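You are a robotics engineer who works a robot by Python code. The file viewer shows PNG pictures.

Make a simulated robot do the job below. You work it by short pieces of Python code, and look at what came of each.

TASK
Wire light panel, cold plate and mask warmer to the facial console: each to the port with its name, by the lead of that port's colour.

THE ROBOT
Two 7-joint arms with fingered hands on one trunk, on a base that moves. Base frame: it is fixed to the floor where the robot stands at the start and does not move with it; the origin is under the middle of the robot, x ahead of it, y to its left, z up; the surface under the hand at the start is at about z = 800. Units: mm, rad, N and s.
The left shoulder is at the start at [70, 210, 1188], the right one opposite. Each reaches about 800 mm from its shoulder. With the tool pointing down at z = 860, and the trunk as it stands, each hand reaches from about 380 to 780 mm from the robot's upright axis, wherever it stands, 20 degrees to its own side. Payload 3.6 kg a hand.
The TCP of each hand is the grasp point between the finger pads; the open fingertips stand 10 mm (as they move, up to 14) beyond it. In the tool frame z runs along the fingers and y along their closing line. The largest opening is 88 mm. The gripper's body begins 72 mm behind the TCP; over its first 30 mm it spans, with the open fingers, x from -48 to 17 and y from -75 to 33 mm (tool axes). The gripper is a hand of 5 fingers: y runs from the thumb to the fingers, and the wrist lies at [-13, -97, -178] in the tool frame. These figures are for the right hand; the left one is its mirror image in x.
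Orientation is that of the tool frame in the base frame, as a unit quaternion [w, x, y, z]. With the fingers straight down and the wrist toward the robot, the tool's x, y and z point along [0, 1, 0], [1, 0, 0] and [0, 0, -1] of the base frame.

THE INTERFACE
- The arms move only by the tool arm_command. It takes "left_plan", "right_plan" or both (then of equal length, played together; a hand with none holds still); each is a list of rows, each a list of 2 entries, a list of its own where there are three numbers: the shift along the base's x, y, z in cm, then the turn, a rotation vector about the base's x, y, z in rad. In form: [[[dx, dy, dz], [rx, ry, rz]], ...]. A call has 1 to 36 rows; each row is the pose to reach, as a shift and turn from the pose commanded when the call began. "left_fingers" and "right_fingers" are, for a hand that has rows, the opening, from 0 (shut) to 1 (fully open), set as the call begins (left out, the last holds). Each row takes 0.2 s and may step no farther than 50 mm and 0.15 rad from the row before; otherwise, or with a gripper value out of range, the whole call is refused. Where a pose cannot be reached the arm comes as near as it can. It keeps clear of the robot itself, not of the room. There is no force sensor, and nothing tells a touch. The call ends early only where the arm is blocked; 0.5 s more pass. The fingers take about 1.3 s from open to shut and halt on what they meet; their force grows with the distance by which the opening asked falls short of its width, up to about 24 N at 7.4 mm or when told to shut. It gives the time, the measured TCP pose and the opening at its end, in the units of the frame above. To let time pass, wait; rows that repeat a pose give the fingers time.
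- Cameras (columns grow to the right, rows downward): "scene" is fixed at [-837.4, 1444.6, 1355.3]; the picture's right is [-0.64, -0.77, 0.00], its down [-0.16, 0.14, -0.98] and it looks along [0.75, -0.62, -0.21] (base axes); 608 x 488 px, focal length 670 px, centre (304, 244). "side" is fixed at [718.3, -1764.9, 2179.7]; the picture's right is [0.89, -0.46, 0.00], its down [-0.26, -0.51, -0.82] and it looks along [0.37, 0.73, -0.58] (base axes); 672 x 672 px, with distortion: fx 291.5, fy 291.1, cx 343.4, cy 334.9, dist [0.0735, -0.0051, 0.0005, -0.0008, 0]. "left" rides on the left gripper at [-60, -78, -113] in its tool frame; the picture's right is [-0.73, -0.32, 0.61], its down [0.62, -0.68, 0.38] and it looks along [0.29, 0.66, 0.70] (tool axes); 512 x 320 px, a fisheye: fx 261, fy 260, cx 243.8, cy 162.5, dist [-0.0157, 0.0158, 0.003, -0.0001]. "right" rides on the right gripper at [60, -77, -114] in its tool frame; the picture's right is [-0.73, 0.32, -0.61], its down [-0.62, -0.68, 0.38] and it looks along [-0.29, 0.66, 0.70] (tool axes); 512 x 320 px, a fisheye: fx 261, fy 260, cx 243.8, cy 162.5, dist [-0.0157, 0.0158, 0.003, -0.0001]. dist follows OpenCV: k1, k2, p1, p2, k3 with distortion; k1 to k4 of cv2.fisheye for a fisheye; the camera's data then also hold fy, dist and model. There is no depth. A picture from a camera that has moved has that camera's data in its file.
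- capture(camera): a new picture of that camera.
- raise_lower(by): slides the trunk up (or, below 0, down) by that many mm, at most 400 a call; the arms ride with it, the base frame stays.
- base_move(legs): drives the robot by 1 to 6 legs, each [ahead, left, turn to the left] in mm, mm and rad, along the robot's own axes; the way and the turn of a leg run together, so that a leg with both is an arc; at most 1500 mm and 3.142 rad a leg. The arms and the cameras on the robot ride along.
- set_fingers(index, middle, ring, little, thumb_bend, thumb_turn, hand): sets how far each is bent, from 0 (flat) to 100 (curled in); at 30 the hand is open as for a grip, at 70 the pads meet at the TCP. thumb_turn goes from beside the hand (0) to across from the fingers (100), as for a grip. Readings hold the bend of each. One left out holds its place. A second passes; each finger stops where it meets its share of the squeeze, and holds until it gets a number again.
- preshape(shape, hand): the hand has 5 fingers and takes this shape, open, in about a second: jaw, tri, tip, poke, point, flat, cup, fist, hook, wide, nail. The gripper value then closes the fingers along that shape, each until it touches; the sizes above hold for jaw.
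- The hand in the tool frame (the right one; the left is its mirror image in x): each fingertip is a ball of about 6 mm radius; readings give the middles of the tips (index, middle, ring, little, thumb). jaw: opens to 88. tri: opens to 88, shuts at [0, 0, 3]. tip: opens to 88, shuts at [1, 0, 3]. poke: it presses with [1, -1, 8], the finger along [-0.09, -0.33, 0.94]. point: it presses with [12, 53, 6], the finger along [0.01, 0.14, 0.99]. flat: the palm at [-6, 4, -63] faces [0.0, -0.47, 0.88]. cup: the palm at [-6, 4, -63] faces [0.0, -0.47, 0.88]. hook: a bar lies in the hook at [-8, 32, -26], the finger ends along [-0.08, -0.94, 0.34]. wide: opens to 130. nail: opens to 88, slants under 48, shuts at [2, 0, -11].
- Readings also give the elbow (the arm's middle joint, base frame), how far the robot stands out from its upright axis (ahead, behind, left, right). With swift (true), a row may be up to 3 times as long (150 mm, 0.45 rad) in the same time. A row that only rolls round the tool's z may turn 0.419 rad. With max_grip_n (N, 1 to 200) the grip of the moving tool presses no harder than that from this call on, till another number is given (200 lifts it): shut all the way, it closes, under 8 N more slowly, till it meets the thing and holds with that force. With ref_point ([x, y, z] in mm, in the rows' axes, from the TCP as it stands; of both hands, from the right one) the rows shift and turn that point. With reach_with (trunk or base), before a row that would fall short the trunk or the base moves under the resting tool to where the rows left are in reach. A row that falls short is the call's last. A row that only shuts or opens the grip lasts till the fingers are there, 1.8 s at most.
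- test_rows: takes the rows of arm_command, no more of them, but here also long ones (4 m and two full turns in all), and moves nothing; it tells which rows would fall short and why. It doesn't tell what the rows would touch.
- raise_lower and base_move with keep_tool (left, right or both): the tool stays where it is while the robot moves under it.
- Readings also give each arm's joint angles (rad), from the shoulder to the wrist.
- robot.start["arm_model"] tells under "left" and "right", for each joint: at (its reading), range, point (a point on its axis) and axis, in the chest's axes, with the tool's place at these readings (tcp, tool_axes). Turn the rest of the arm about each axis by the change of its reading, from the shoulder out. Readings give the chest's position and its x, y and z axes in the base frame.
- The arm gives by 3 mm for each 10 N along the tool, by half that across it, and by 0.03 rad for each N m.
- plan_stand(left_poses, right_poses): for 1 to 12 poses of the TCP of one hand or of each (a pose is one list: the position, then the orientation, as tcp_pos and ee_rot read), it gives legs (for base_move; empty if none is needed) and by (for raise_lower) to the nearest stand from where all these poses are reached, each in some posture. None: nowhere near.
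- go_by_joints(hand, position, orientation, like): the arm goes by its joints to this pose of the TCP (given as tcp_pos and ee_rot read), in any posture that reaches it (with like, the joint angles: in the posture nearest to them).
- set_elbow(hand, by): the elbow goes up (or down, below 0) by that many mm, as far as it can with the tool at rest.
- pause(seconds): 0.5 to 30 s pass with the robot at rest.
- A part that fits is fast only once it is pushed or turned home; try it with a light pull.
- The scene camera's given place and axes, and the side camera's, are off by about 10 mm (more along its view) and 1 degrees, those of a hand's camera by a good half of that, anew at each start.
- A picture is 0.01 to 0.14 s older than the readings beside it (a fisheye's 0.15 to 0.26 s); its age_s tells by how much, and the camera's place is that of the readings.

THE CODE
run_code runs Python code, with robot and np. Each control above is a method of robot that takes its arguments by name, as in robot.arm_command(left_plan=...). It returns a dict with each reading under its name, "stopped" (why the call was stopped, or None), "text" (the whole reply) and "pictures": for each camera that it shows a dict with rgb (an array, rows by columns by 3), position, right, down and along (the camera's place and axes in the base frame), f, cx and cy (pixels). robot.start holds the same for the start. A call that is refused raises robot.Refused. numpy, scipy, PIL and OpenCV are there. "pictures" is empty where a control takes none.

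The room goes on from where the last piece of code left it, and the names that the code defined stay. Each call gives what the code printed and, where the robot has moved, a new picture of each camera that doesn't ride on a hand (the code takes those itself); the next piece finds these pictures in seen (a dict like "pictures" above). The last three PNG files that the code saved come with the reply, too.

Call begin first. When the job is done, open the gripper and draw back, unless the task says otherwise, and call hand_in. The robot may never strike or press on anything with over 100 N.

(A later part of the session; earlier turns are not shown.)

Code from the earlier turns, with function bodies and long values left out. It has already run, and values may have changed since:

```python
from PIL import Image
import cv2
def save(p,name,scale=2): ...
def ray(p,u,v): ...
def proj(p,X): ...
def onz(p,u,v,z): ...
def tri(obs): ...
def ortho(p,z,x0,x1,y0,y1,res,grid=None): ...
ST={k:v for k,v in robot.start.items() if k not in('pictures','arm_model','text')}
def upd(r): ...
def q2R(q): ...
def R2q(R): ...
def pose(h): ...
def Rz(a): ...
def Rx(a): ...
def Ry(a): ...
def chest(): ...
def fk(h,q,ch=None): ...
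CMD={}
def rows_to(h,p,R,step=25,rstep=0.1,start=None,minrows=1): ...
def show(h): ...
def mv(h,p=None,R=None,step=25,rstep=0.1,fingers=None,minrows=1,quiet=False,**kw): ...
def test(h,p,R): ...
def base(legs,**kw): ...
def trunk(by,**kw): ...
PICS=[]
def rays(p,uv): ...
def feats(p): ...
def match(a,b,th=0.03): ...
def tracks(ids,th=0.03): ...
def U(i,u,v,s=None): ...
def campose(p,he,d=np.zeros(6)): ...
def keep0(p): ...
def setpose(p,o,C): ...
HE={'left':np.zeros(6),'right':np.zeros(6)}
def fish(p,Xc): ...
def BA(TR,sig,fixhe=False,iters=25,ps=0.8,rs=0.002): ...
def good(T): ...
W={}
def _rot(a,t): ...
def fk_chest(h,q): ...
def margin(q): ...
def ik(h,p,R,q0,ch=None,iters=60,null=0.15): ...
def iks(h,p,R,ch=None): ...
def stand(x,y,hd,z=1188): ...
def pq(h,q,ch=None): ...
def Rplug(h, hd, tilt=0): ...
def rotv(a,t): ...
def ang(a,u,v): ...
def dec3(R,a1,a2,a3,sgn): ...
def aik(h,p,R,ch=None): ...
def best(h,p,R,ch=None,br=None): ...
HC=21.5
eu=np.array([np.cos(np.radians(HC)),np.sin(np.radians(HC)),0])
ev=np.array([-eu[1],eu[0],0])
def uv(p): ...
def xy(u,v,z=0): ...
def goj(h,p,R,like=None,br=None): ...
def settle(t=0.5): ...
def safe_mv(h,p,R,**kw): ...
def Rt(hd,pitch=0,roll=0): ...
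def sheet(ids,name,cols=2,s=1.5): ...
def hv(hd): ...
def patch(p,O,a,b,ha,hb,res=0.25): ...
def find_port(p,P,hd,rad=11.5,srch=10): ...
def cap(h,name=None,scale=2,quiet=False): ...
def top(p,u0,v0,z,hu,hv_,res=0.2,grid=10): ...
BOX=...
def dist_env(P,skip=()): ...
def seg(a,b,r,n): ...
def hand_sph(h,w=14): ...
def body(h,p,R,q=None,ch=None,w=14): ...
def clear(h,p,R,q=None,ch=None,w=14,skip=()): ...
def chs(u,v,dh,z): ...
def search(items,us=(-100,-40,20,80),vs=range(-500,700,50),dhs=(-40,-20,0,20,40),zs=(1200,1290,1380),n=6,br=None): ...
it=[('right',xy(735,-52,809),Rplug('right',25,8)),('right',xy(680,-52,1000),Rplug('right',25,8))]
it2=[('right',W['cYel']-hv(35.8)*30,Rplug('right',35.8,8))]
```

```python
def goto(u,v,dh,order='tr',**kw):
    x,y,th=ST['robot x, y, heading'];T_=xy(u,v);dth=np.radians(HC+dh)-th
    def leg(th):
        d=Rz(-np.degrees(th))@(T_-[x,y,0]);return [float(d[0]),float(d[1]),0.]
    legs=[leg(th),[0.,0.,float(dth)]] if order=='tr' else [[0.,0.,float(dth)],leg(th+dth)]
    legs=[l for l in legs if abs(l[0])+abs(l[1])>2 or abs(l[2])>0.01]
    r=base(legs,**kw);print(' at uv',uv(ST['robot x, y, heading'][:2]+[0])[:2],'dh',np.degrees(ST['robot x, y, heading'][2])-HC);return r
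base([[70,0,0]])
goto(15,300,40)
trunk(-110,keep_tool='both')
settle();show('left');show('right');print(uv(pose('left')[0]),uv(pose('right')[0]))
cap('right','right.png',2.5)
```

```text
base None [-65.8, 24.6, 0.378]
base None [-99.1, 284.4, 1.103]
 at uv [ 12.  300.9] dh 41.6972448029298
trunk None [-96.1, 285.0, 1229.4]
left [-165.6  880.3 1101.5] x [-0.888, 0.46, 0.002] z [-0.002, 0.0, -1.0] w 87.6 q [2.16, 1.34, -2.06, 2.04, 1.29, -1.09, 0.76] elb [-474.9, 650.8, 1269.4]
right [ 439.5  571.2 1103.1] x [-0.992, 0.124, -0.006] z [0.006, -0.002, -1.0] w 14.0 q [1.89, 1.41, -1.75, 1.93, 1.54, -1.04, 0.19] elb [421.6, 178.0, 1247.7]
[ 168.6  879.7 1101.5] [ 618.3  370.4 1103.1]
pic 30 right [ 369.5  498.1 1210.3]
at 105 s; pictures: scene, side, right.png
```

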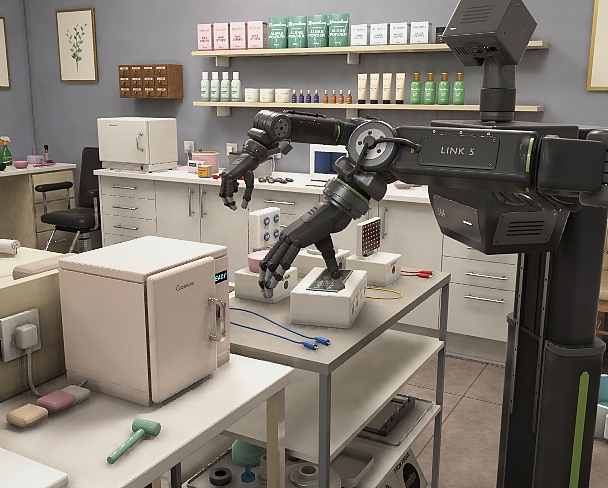

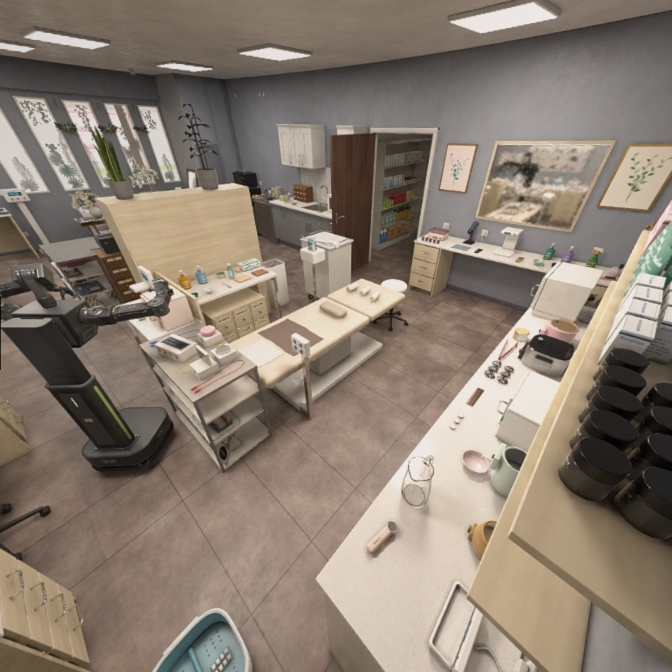

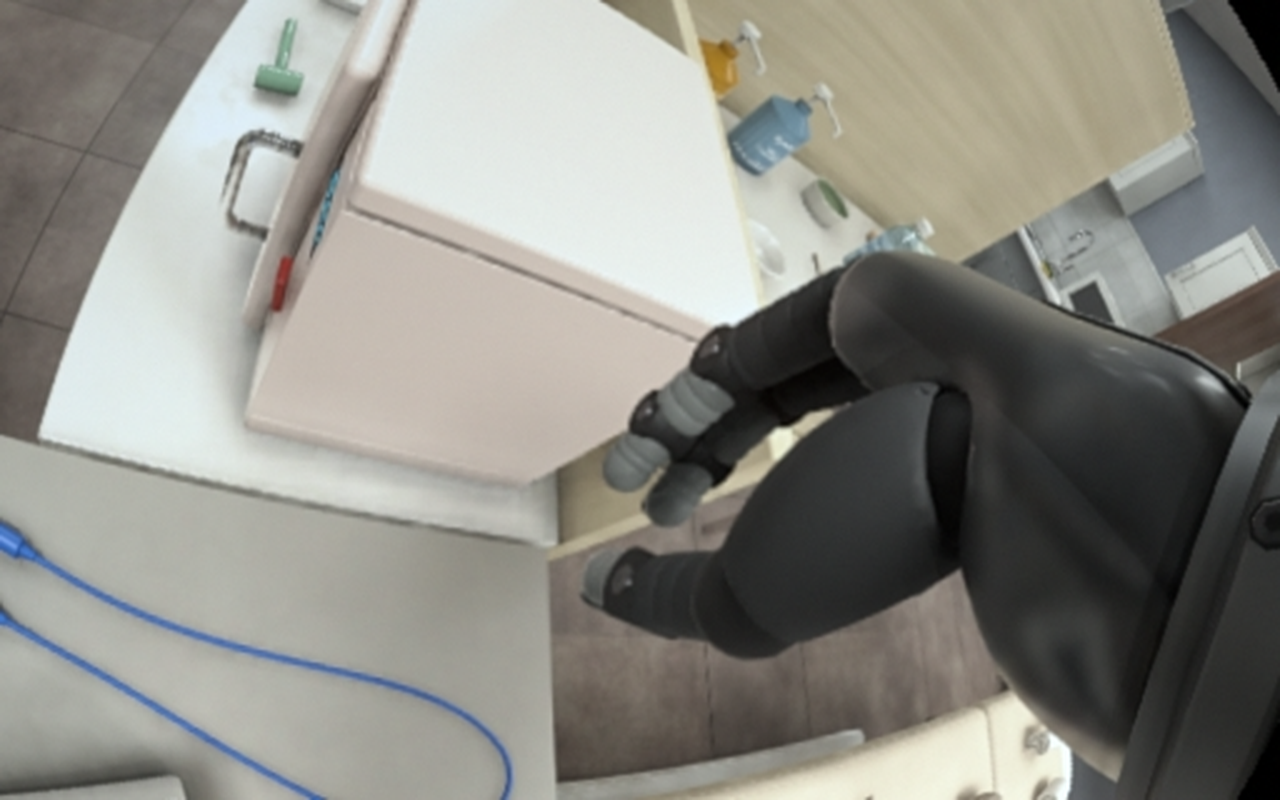

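```python
n0=len(PICS)
for (u,v,z,hd) in[(620,60,1030,10),(700,-30,1020,10),(730,-20,1000,-35)]:
    if safe_mv('right',xy(u,v,z),Rt(HC+hd)):
        settle();p=cap('right');Q,q,c,im=find_port(p,W['wPort'],21.5);print(uv(Q),uv(W['wPort']),c)
sheet(range(n0,len(PICS)),'a.png',2,1.5)
Image.fromarray(np.hstack([top(PICS[i],720,-30,806.5,60,60,0.25) for i in range(n0,len(PICS))])).save('b.png')
Image.fromarray(np.hstack([top(PICS[i],715,96,912,80,80,0.35) for i in range(n0,len(PICS))])).save('c.png')
```

```text
right [ 557.3  281.5 1028.1] x [-0.52, 0.854, -0.002] z [0.002, -0.001, -1.0] w 14.0 q [1.87, 2.2, -1.78, 2.05, 1.15, -1.1, 0.47] elb [290.2, -2.1, 1174.3]
pic 31 right [ 456.7  291.1 1133.9]
[649.5  94.5 837.8] [649.5  95.5 840.3] 0.9548371434211731
right [ 662.4  227.1 1019.6] x [-0.522, 0.853, -0.002] z [0.002, -0.001, -1.0] w 14.0 q [1.93, 2.05, -1.81, 1.53, 1.37, -1.0, 0.06] elb [327.8, 26.3, 1181.6]
pic 32 right [ 562.4  237.4 1124.9]
[649.5  97.  830.3] [649.5  95.5 840.3] 0.818523645401001
right [687.1 248.1 998.7] x [0.233, 0.972, -0.008] z [0.002, -0.009, -1.0] w 14.0 q [1.85, 1.84, -1.91, 1.54, 0.9, -1.21, 1.18] elb [369.9, 67.7, 1202.3]
pic 33 right [ 622.7  326.  1106. ]
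[649.5 105.5 850.3] [649.5  95.5 840.3] 0.0
at 114 s; pictures: scene, side, a.png, b.png, c.png
```

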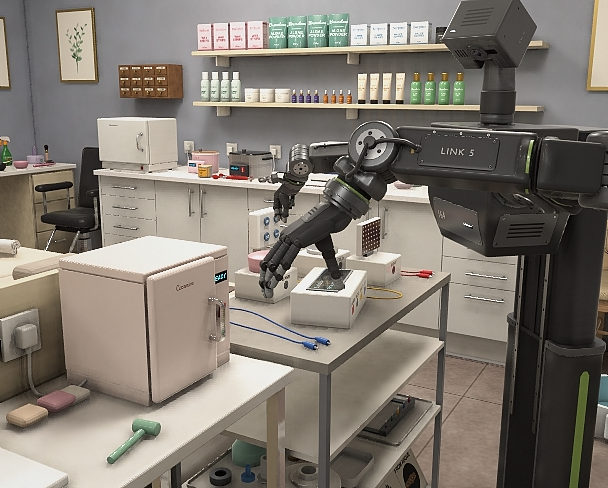

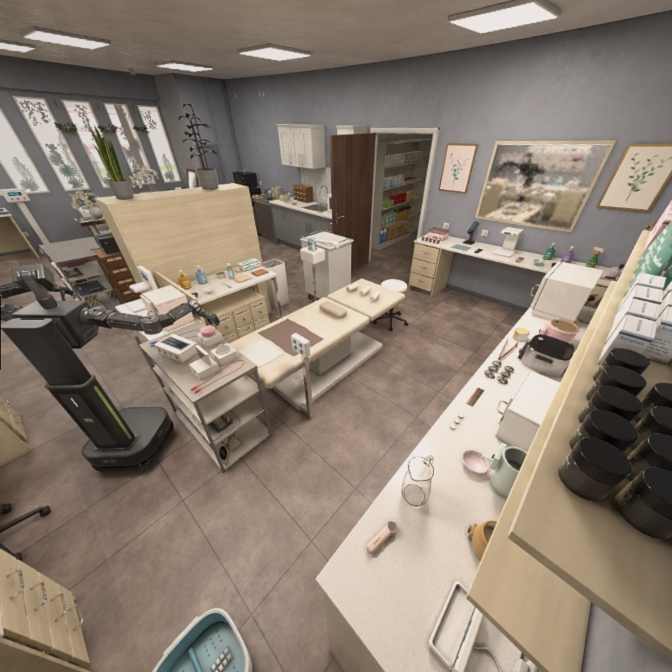

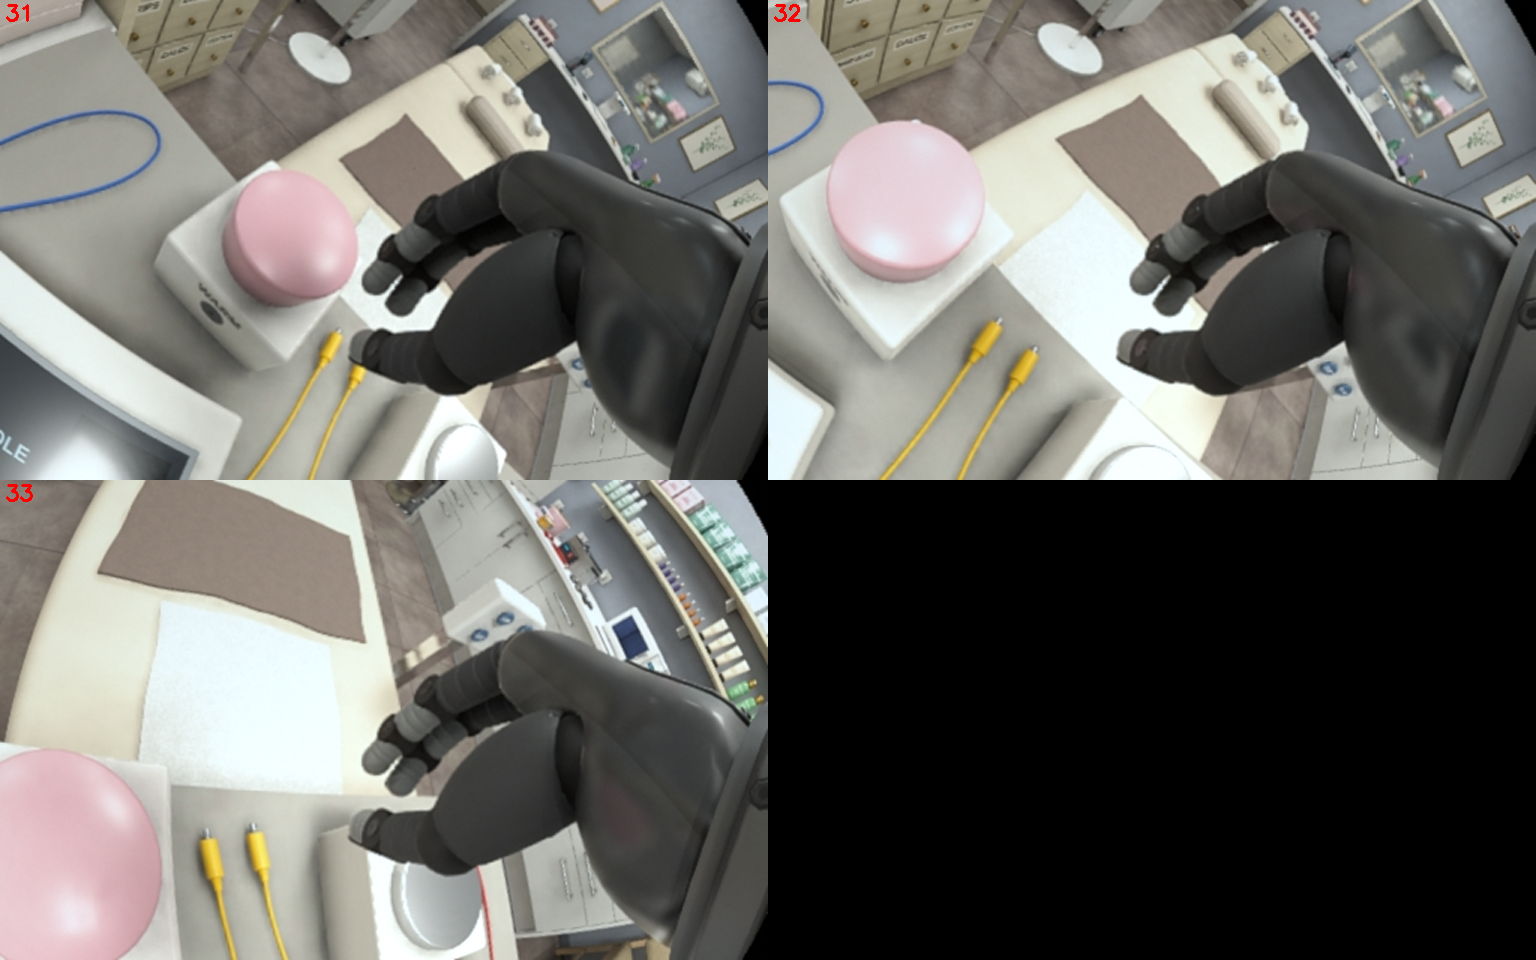

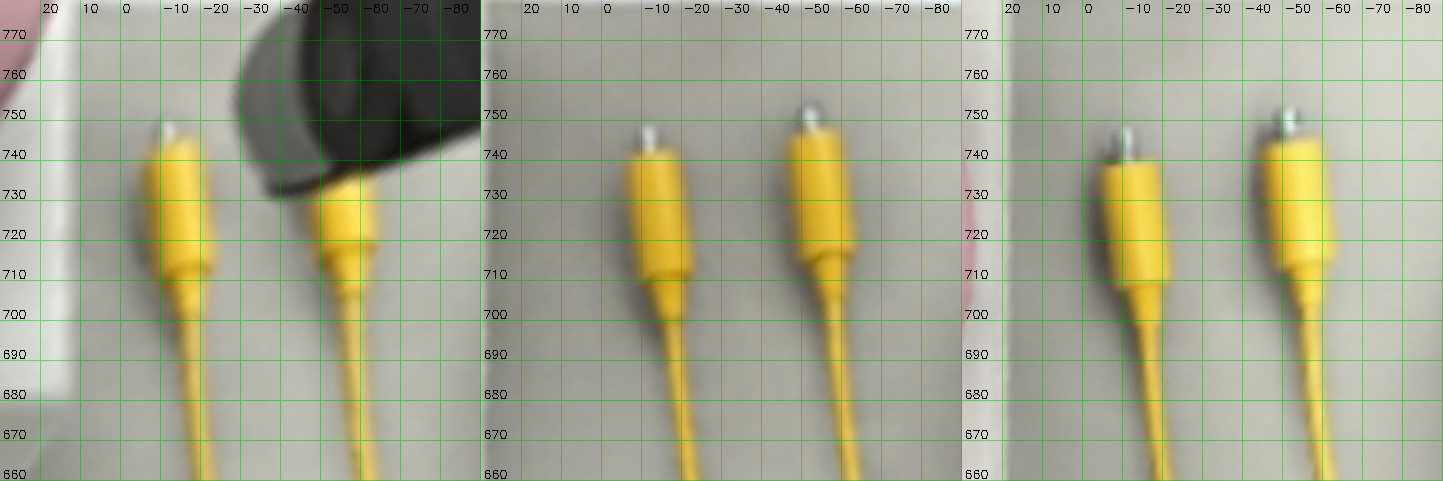

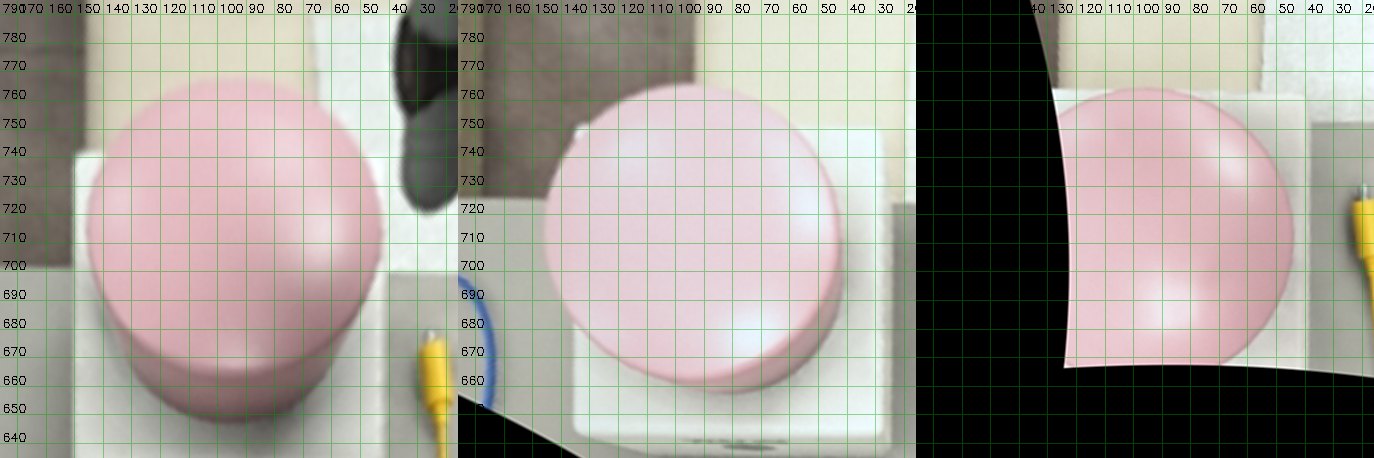

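```python
BOX['pot']=[712,97,50,50,920,0]
Image.fromarray(np.hstack([top(PICS[i],713,80,872,85,85,0.35) for i in (31,32,33)])).save('c.png')
mv('right',fingers=1,minrows=7);print(ST['right_fingertips'])
ft=np.array(ST['right_fingertips'])
Rp=Rplug('right',HC+90,20)
tp=ft@Rp.T;print([uv(t) for t in tp])
a=np.degrees(np.arctan2(uv(tp[0])[1]-uv(tp[4])[1],uv(tp[0])[0]-uv(tp[4])[0]));print(a)
Rp=Rz(-a)@Rp;tp=ft@Rp.T;print([uv(t) for t in tp])
print(clear('right',xy(713,10,845),Rp,best('right',xy(713,10,845),Rp)[1],w=88))
safe_mv('right',xy(713,0,990),Rp)
safe_mv('right',xy(713,8,848),Rp,step=12)
settle();cap('right','right.png',2.5)
```

```text
right [686.8 248.4 998.8] x [0.233, 0.972, -0.008] z [0.002, -0.009, -1.0] w 82.2 q [1.85, 1.84, -1.91, 1.54, 0.9, -1.21, 1.18] elb [369.9, 67.7, 1202.3]
[[6.7, 48.9, 3.5], [-6.9, 50.6, 2.9], [-20.9, -5.8, -45.5], [-31.5, -7.2, -51.6], [0.6, -49.3, 0.7]]
[array([48.9,  7.5, -1. ]), array([50.6, -5.5, -5.1]), array([ -5.8, -35.2,  35.6]), array([ -7.2, -47.2,  37.7]), array([-49.3,   0.8,  -0.5])]
3.897198985123771
[array([49.3,  4.2, -1. ]), array([50.1, -8.9, -5.1]), array([ -8.2, -34.7,  35.6]), array([-10.4, -46.6,  37.7]), array([-49.1,   4.2,  -0.5])]
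[(10.0, 'warm', 12), (26.0, 'pot', 12), (33.0, 'table', 8)]
right [663.4 262.2 989.9] x [-0.283, 0.895, 0.344] z [-0.101, 0.328, -0.939] w 82.2 q [2.02, 2.05, -1.98, 1.47, 1.53, -0.83, 0.31] elb [326.2, 34.9, 1167.0]
right [661.1 266.9 848.4] x [-0.286, 0.898, 0.334] z [-0.096, 0.32, -0.943] w 82.2 q [2.53, 2.17, -2.51, 1.24, 1.42, -0.67, 0.11] elb [323.0, 66.7, 1084.1]
pic 34 right [578.9 263.3 967.6]
at 126 s; pictures: scene, side, c.png, right.png
```

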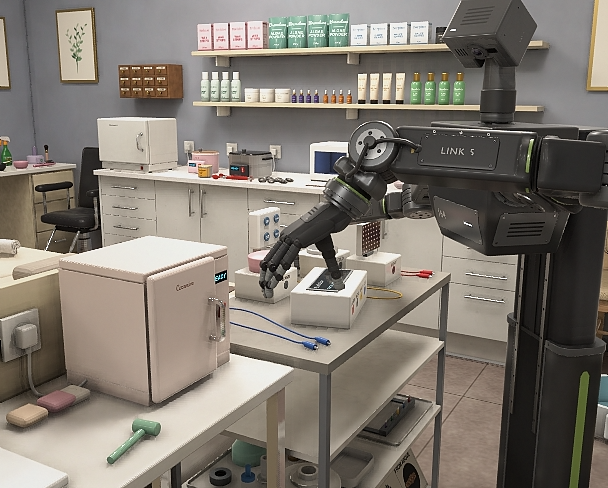

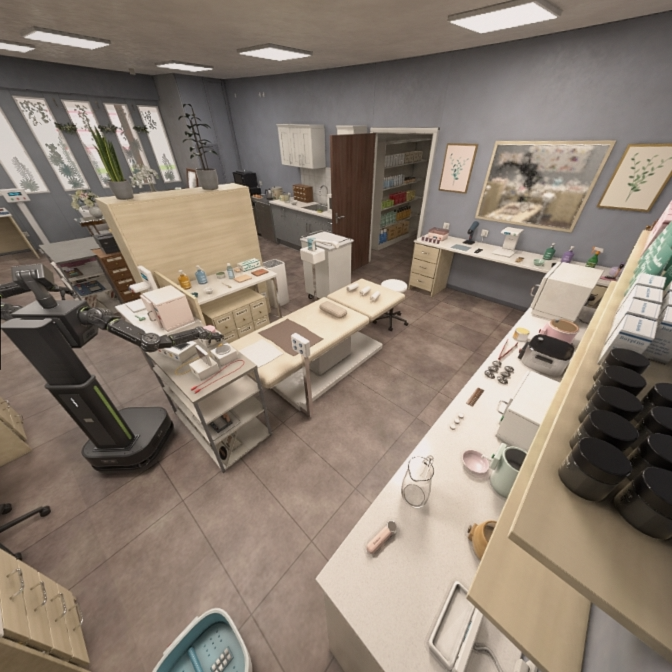

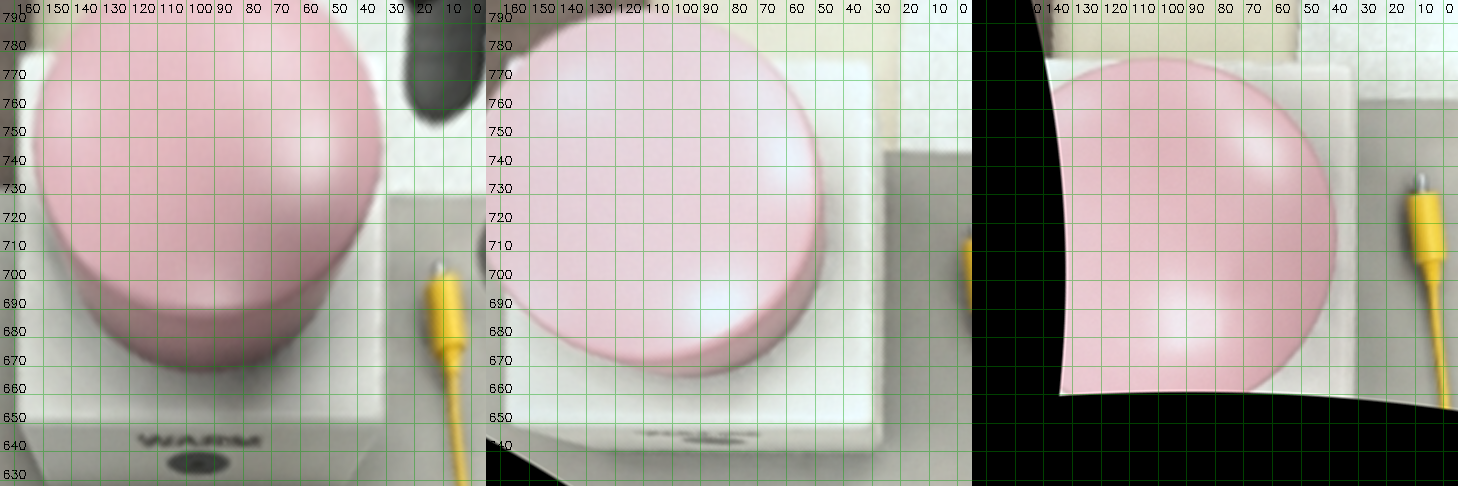

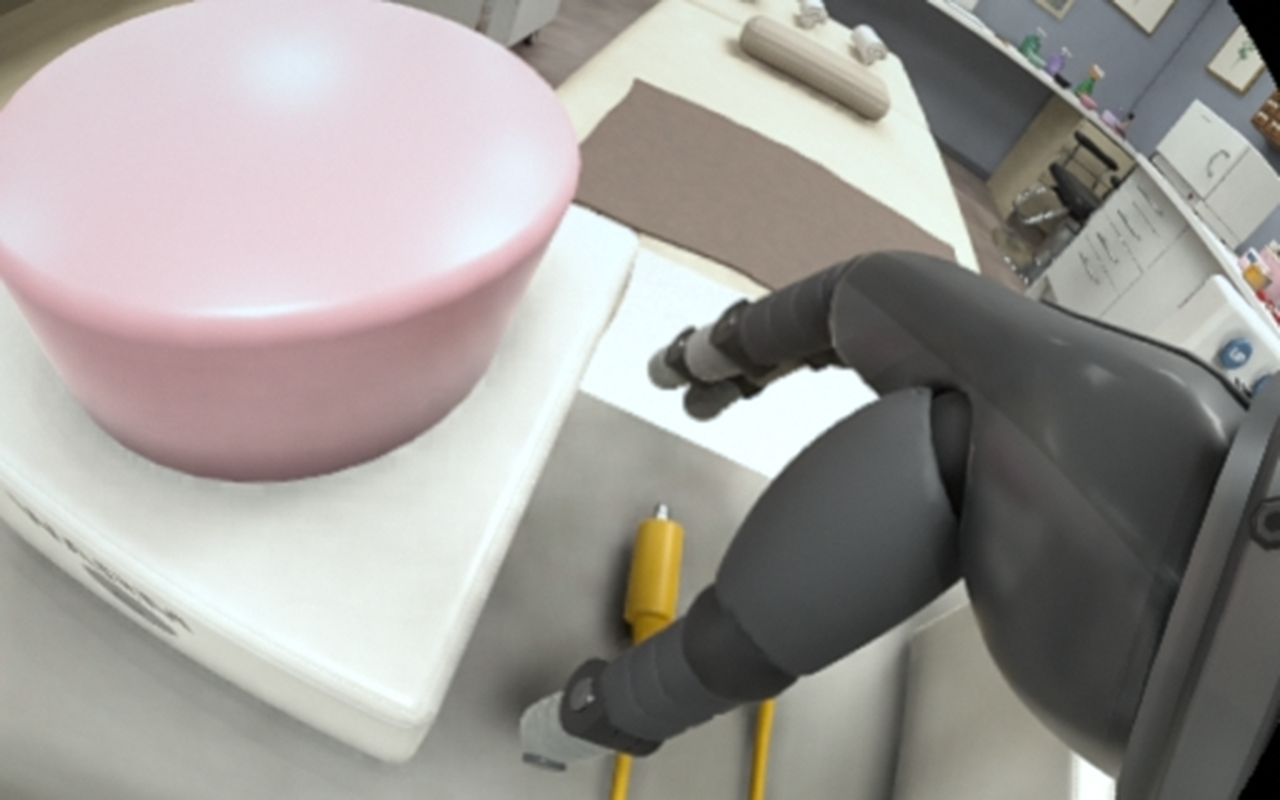

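```python
mv('right',xy(713,19,845),step=4);settle();pa=cap('right');print(uv(pose('right')[0]),ST['right_fingertips'])
mv('right',xy(713,26,845),step=2);settle();pb=cap('right');print(uv(pose('right')[0]),ST['right_fingertips'])
Image.fromarray(np.hstack([top(p,700,50,872,70,50,0.25) for p in (PICS[34],pa,pb)])).save('c.png')
sheet([pa['id'],pb['id']],'a.png')
```

```text
right [655.5 275.3 846.1] x [-0.285, 0.895, 0.344] z [-0.107, 0.327, -0.939] w 82.2 q [2.54, 2.16, -2.53, 1.26, 1.4, -0.66, 0.15] elb [326.3, 66.4, 1083.6]
pic 35 right [575.1 272.7 966.1]
[710.6  15.9 846.2] [[6.7, 48.9, 3.5], [-6.9, 50.6, 2.9], [-20.9, -5.8, -45.5], [-31.5, -7.2, -51.6], [0.6, -49.3, 0.7]]
right [654.3 283.1 846.4] x [-0.283, 0.895, 0.344] z [-0.101, 0.328, -0.939] w 82.6 q [2.53, 2.16, -2.54, 1.28, 1.37, -0.65, 0.2] elb [322.2, 67.1, 1083.7]
pic 36 right [571.7 275.6 965.7]
[712.5  23.1 846.1] [[6.7, 48.9, 1.1], [-6.9, 50.6, 2.9], [-20.9, -5.8, -45.5], [-31.5, -7.2, -51.6], [-0.6, -49.7, 1.2]]
at 129 s; pictures: scene, side, c.png, a.png
```

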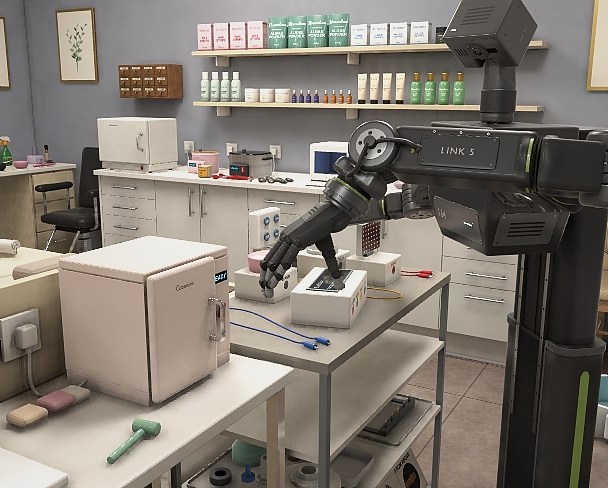

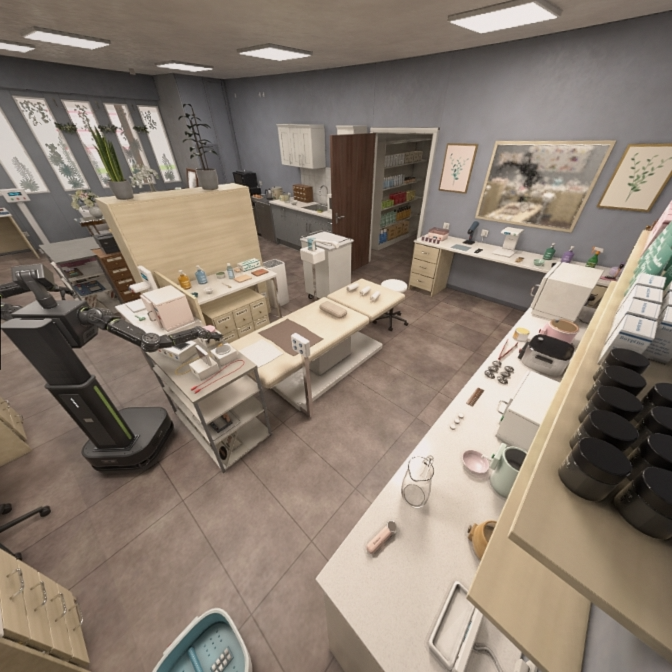

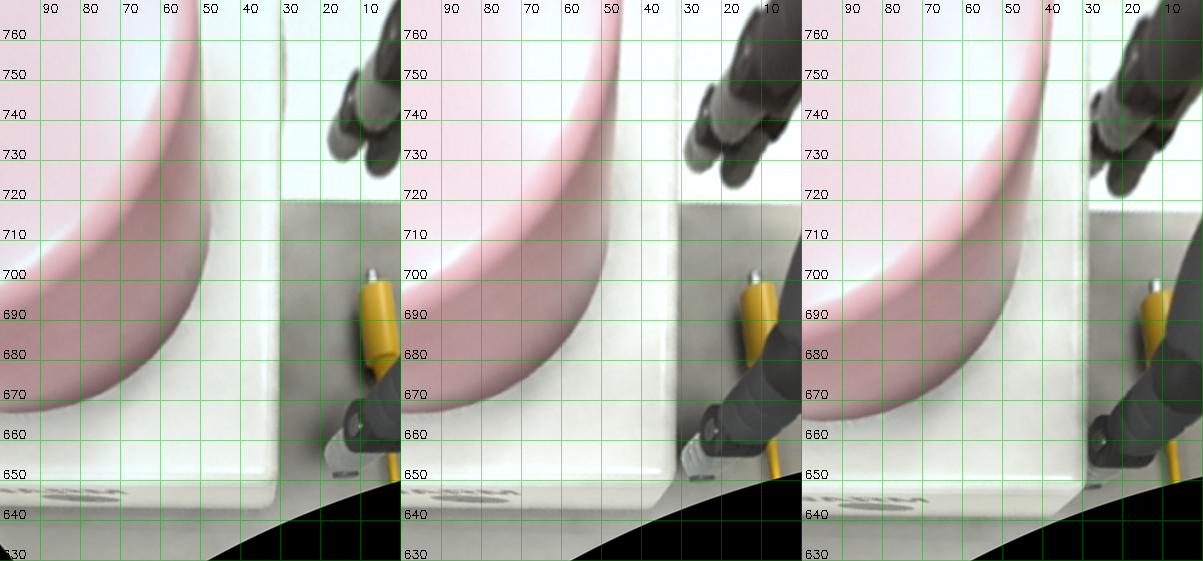

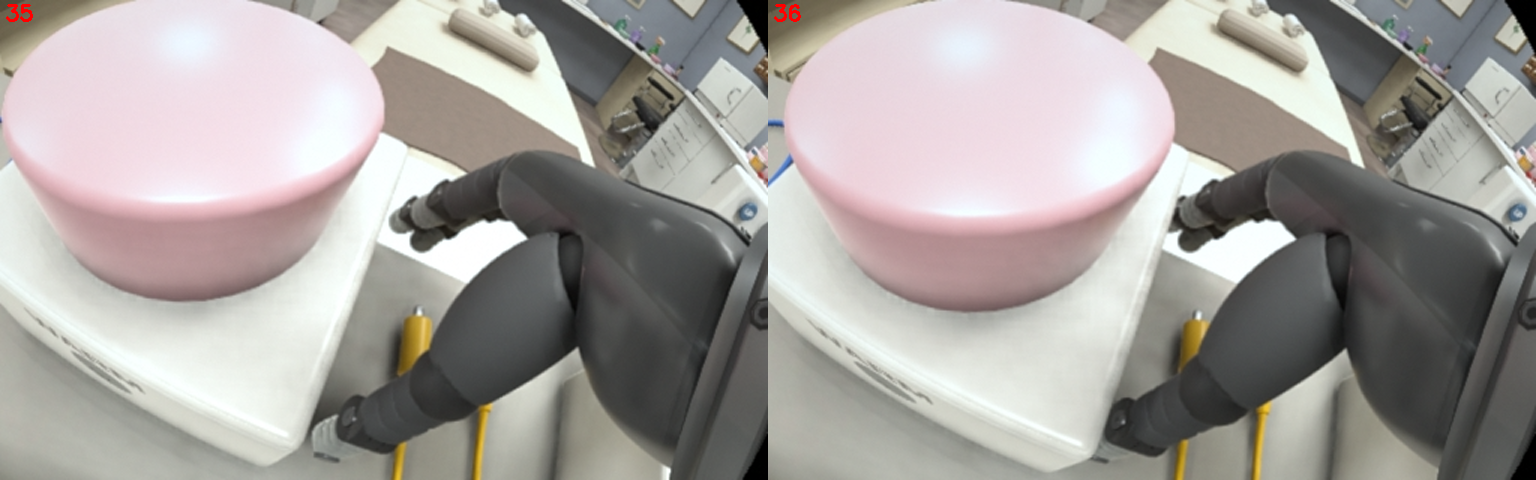

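```python
mv('right',xy(713,31,845),step=2);settle();pc=cap('right');print(uv(pose('right')[0]),ST['right_fingertips'])
Image.fromarray(np.hstack([top(p,700,50,872,70,50,0.25) for p in (pa,pb,pc)])).save('c.png')
sheet([pb['id'],pc['id']],'a.png')
```

```text
!! None err 6.5550138662335335 time_s: 132.2
left_tcp_pos: [-166.5, 877.2, 1102.6]
left_ee_rot: [-0.002, 0.237, 0.971, 0.0]
left_width: 87.6
left_shape: jaw
left_bend: [30.0, 30.0, 30.0, 30.0, 30.0, 97.0]
left_fingertips: [[-5.0, 48.7, 2.2], [8.7, 49.6, 2.9], [23.1, 50.3, 0.0], [36.6, 48.5, -15.8], [-0.2, -50.9, 1.3]]
left_joint angles: [2.162, 1.339, -2.059, 2.039, 1.297, -1.098, 0.761]
left_elbow: [-473.7, 646.5, 1271.0]
righ
right [653.7 283.9 846. ] x [-0.28, 0.897, 0.342] z [-0.102, 0.327, -0.94] w 78.0 q [2.53, 2.16, -2.55, 1.29, 1.35, -0.65, 0.22] elb [326.8, 66.5, 1084.4]
pic 37 right [571.9 279.4 966.1]
[712.4  24.6 845.9] [[6.3, 49.6, 1.9], [-6.9, 50.6, 2.9], [-20.9, -5.8, -45.5], [-31.5, -7.2, -51.6], [-2.1, -48.0, -0.3]]
at 133 s; pictures: scene, side, c.png, a.png
```

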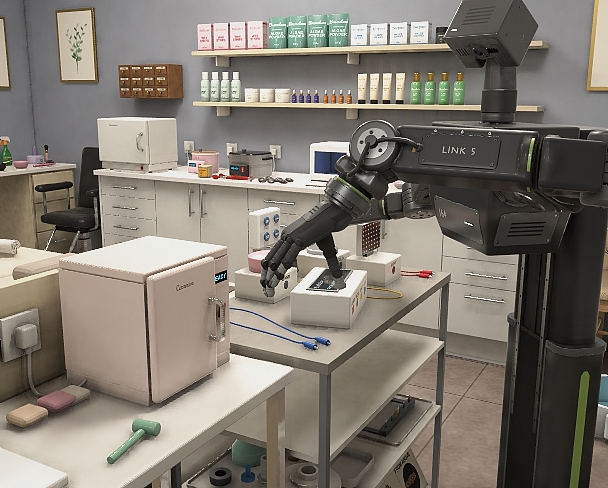

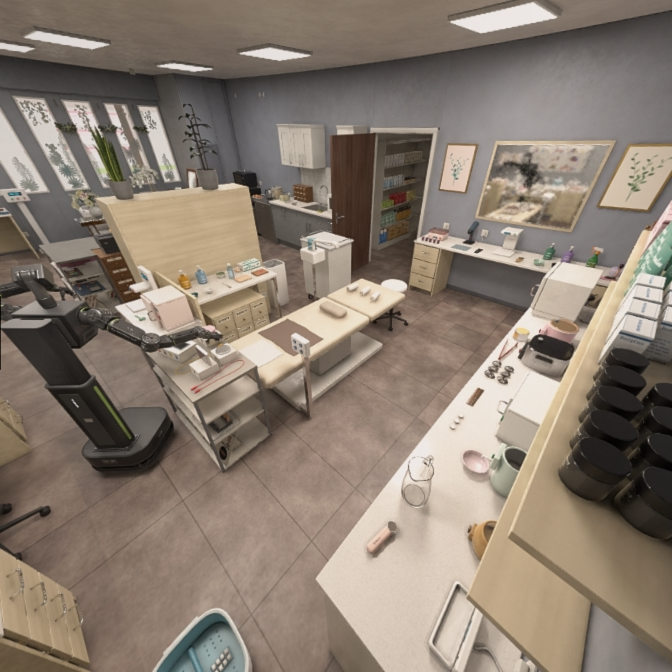

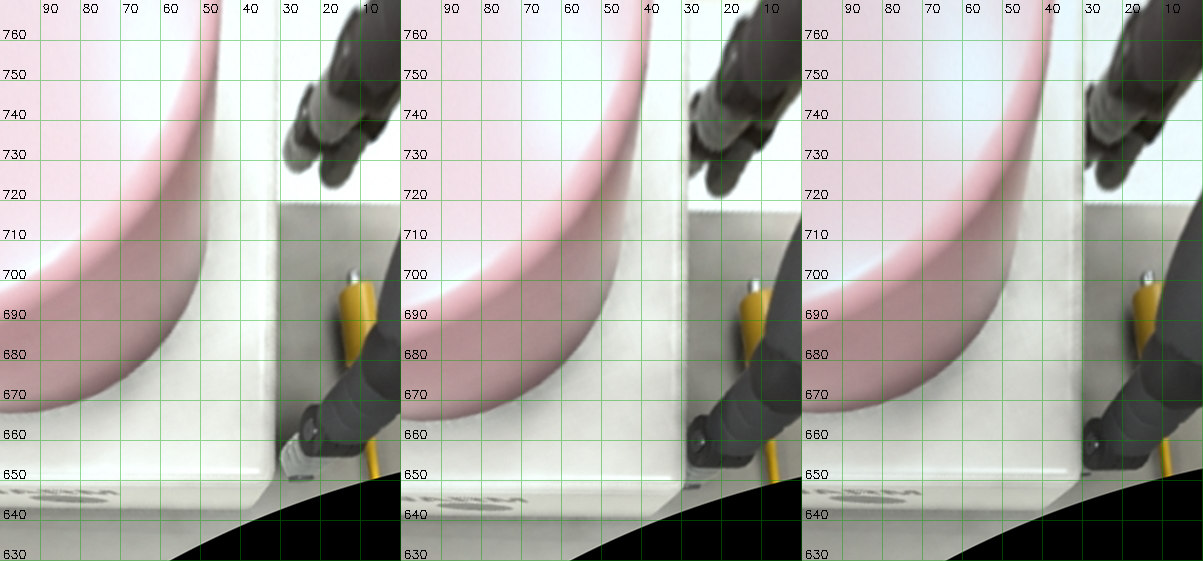

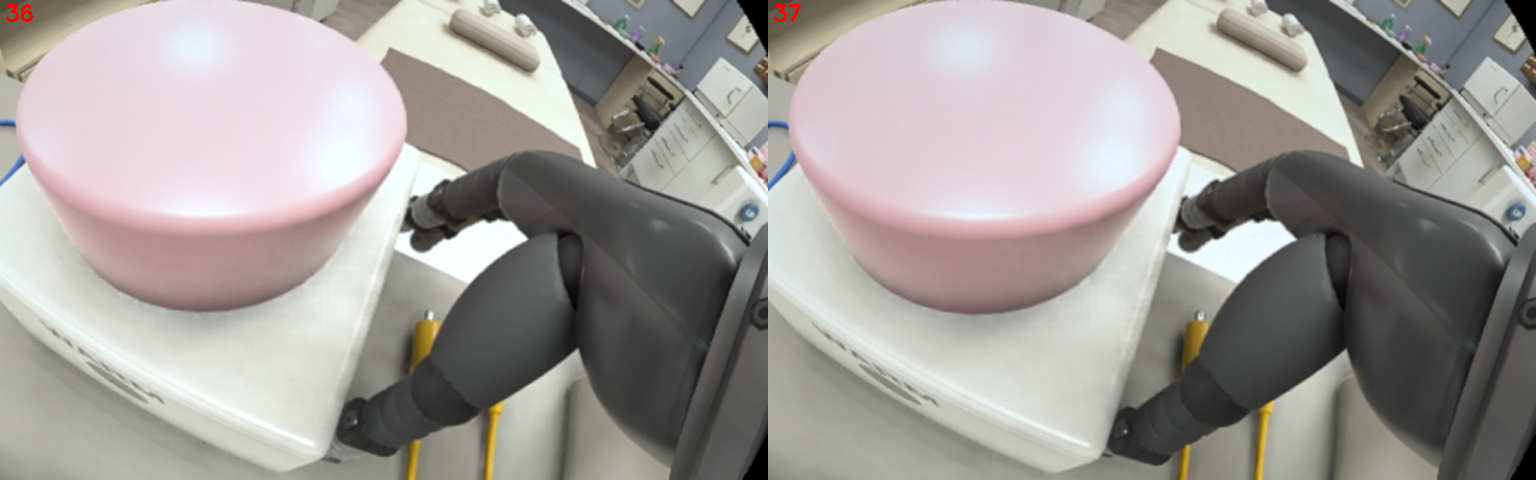

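```python
r=upd(robot.arm_command(right_plan=[[list(-ev*0.5*i),[0,0,0]] for i in range(1,5)]));settle();CMD.clear();print(uv(pose('right')[0]),ST['right_fingertips'])
pd=cap('right')
mv('right',xy(700,0,1030))
n0=len(PICS)
for (u,v,z,hd) in[(680,-110,1040,-15),(640,-130,1040,-50),(600,-60,990,-65)]:
    R=Rt(HC+hd);print(clear('right',xy(u,v,z),R,best('right',xy(u,v,z),R)[1],w=88))
    if safe_mv('right',xy(u,v,z),R):
        settle();p=cap('right');print(uv(p['position']))
sheet(range(n0,len(PICS)),'a.png',2,1.5)
Image.fromarray(np.hstack([top(p,700,50,872,70,50,0.25) for p in (PICS[34],pd)])).save('c.png')
```

```text
[712.8  10.5 845. ] [[7.1, 49.3, 1.6], [-6.9, 50.6, 2.9], [-20.9, -5.8, -45.5], [-31.5, -7.2, -51.6], [0.6, -50.1, 0.6]]
pic 38 right [578.2 265.1 966. ]
right [ 648.6  256.9 1028.9] x [-0.284, 0.896, 0.342] z [-0.103, 0.326, -0.94] w 80.0 q [2.23, 2.13, -1.9, 1.56, 1.37, -1.09, 0.34] elb [319.9, 32.3, 1138.0]
[(99.0, 'panel', 12), (144.0, 'cold', 0), (171.0, 'light', 12)]
right [ 675.4  148.3 1040.7] x [-0.113, 0.994, -0.003] z [0.003, -0.003, -1.0] w 80.0 q [2.07, 2.13, -1.74, 1.52, 1.06, -1.2, 0.38] elb [312.8, 17.9, 1158.7]
pic 39 right [ 588.6  199.4 1147. ]
[ 620.7  -30.2 1147. ]
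[(84.0, 'panel', 12), (144.0, 'cold', 0), (167.0, 'light', 12)]
right [ 643.   114.6 1040.2] x [0.478, 0.878, -0.001] z [0.005, -0.004, -1.0] w 80.0 q [1.51, 2.15, -1.59, 1.69, 0.98, -1.25, 1.26] elb [300.0, -0.7, 1240.4]
pic 40 right [ 603.4  204.5 1145.9]
[ 636.4  -30.9 1145.9]
[(53.0, 'panel', 23), (94.0, 'cold', 8), (105.0, 'console', 12)]
right [580.2 162.5 990.6] x [0.685, 0.729, -0.002] z [0.002, -0.004, -1.0] w 80.0 q [1.15, 2.1, -1.55, 1.95, 0.98, -1.33, 1.91] elb [319.5, 18.6, 1279.1]
pic 41 right [ 564.8  259.4 1095.9]
[ 620.6   34.4 1095.9]
at 146 s; pictures: scene, side, a.png, c.png
```

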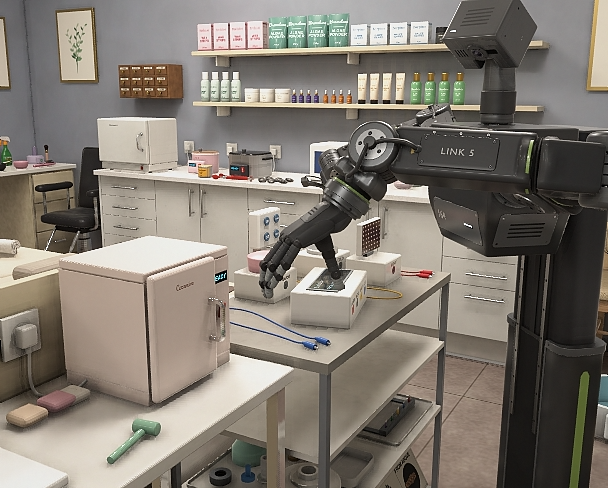

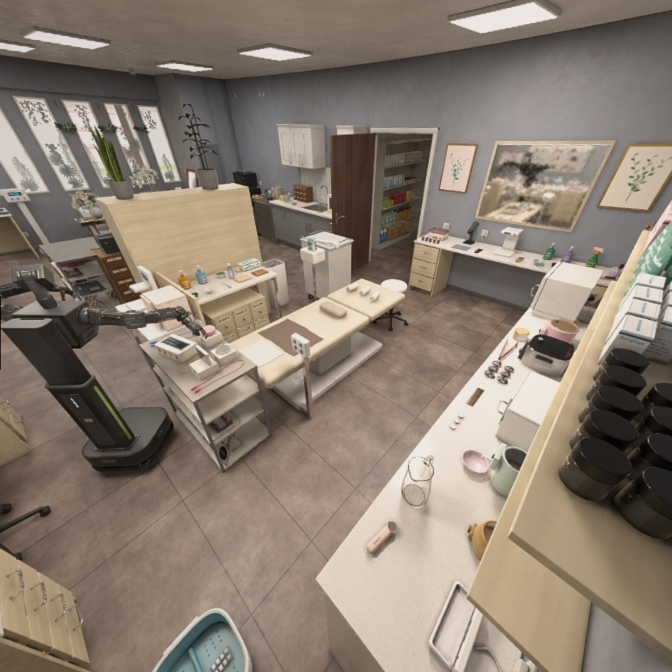

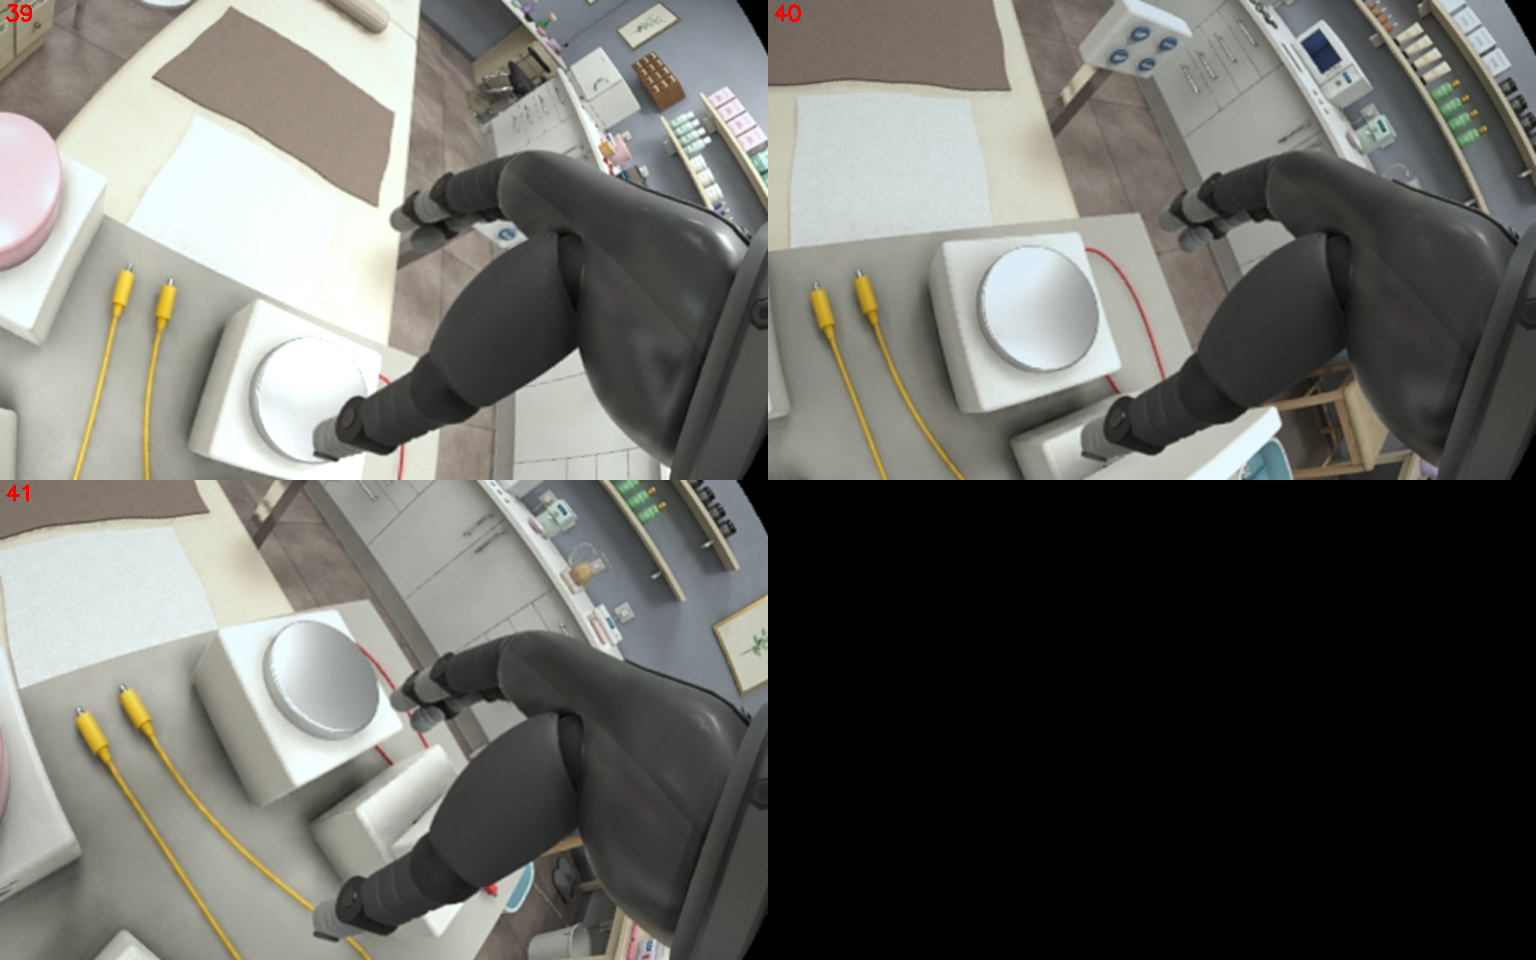

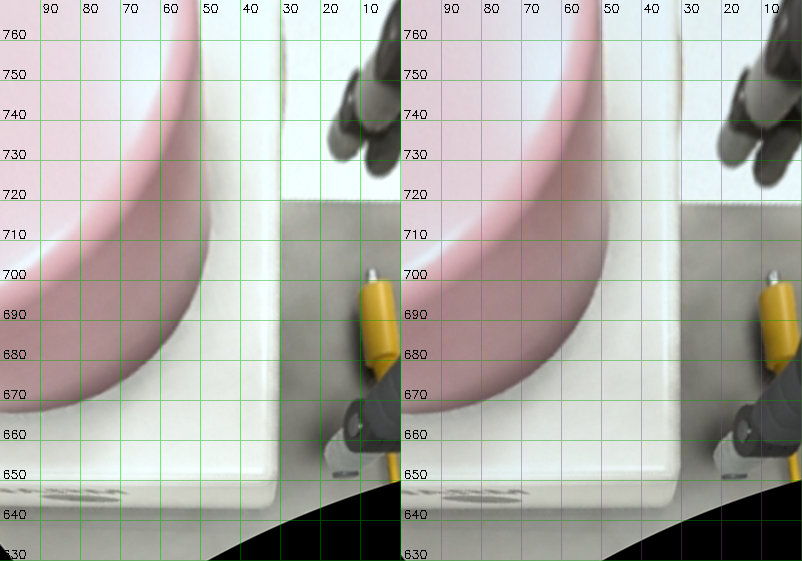

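```python
Image.fromarray(np.hstack([top(PICS[i],630,-170,872,130,100,0.4,10) for i in (40,41,10)])).save('c.png')
Image.fromarray(np.hstack([top(PICS[i],630,-170,800,130,100,0.4,10) for i in (40,41,10)])).save('b.png')
```

```text
at 146 s; pictures: c.png, b.png
```

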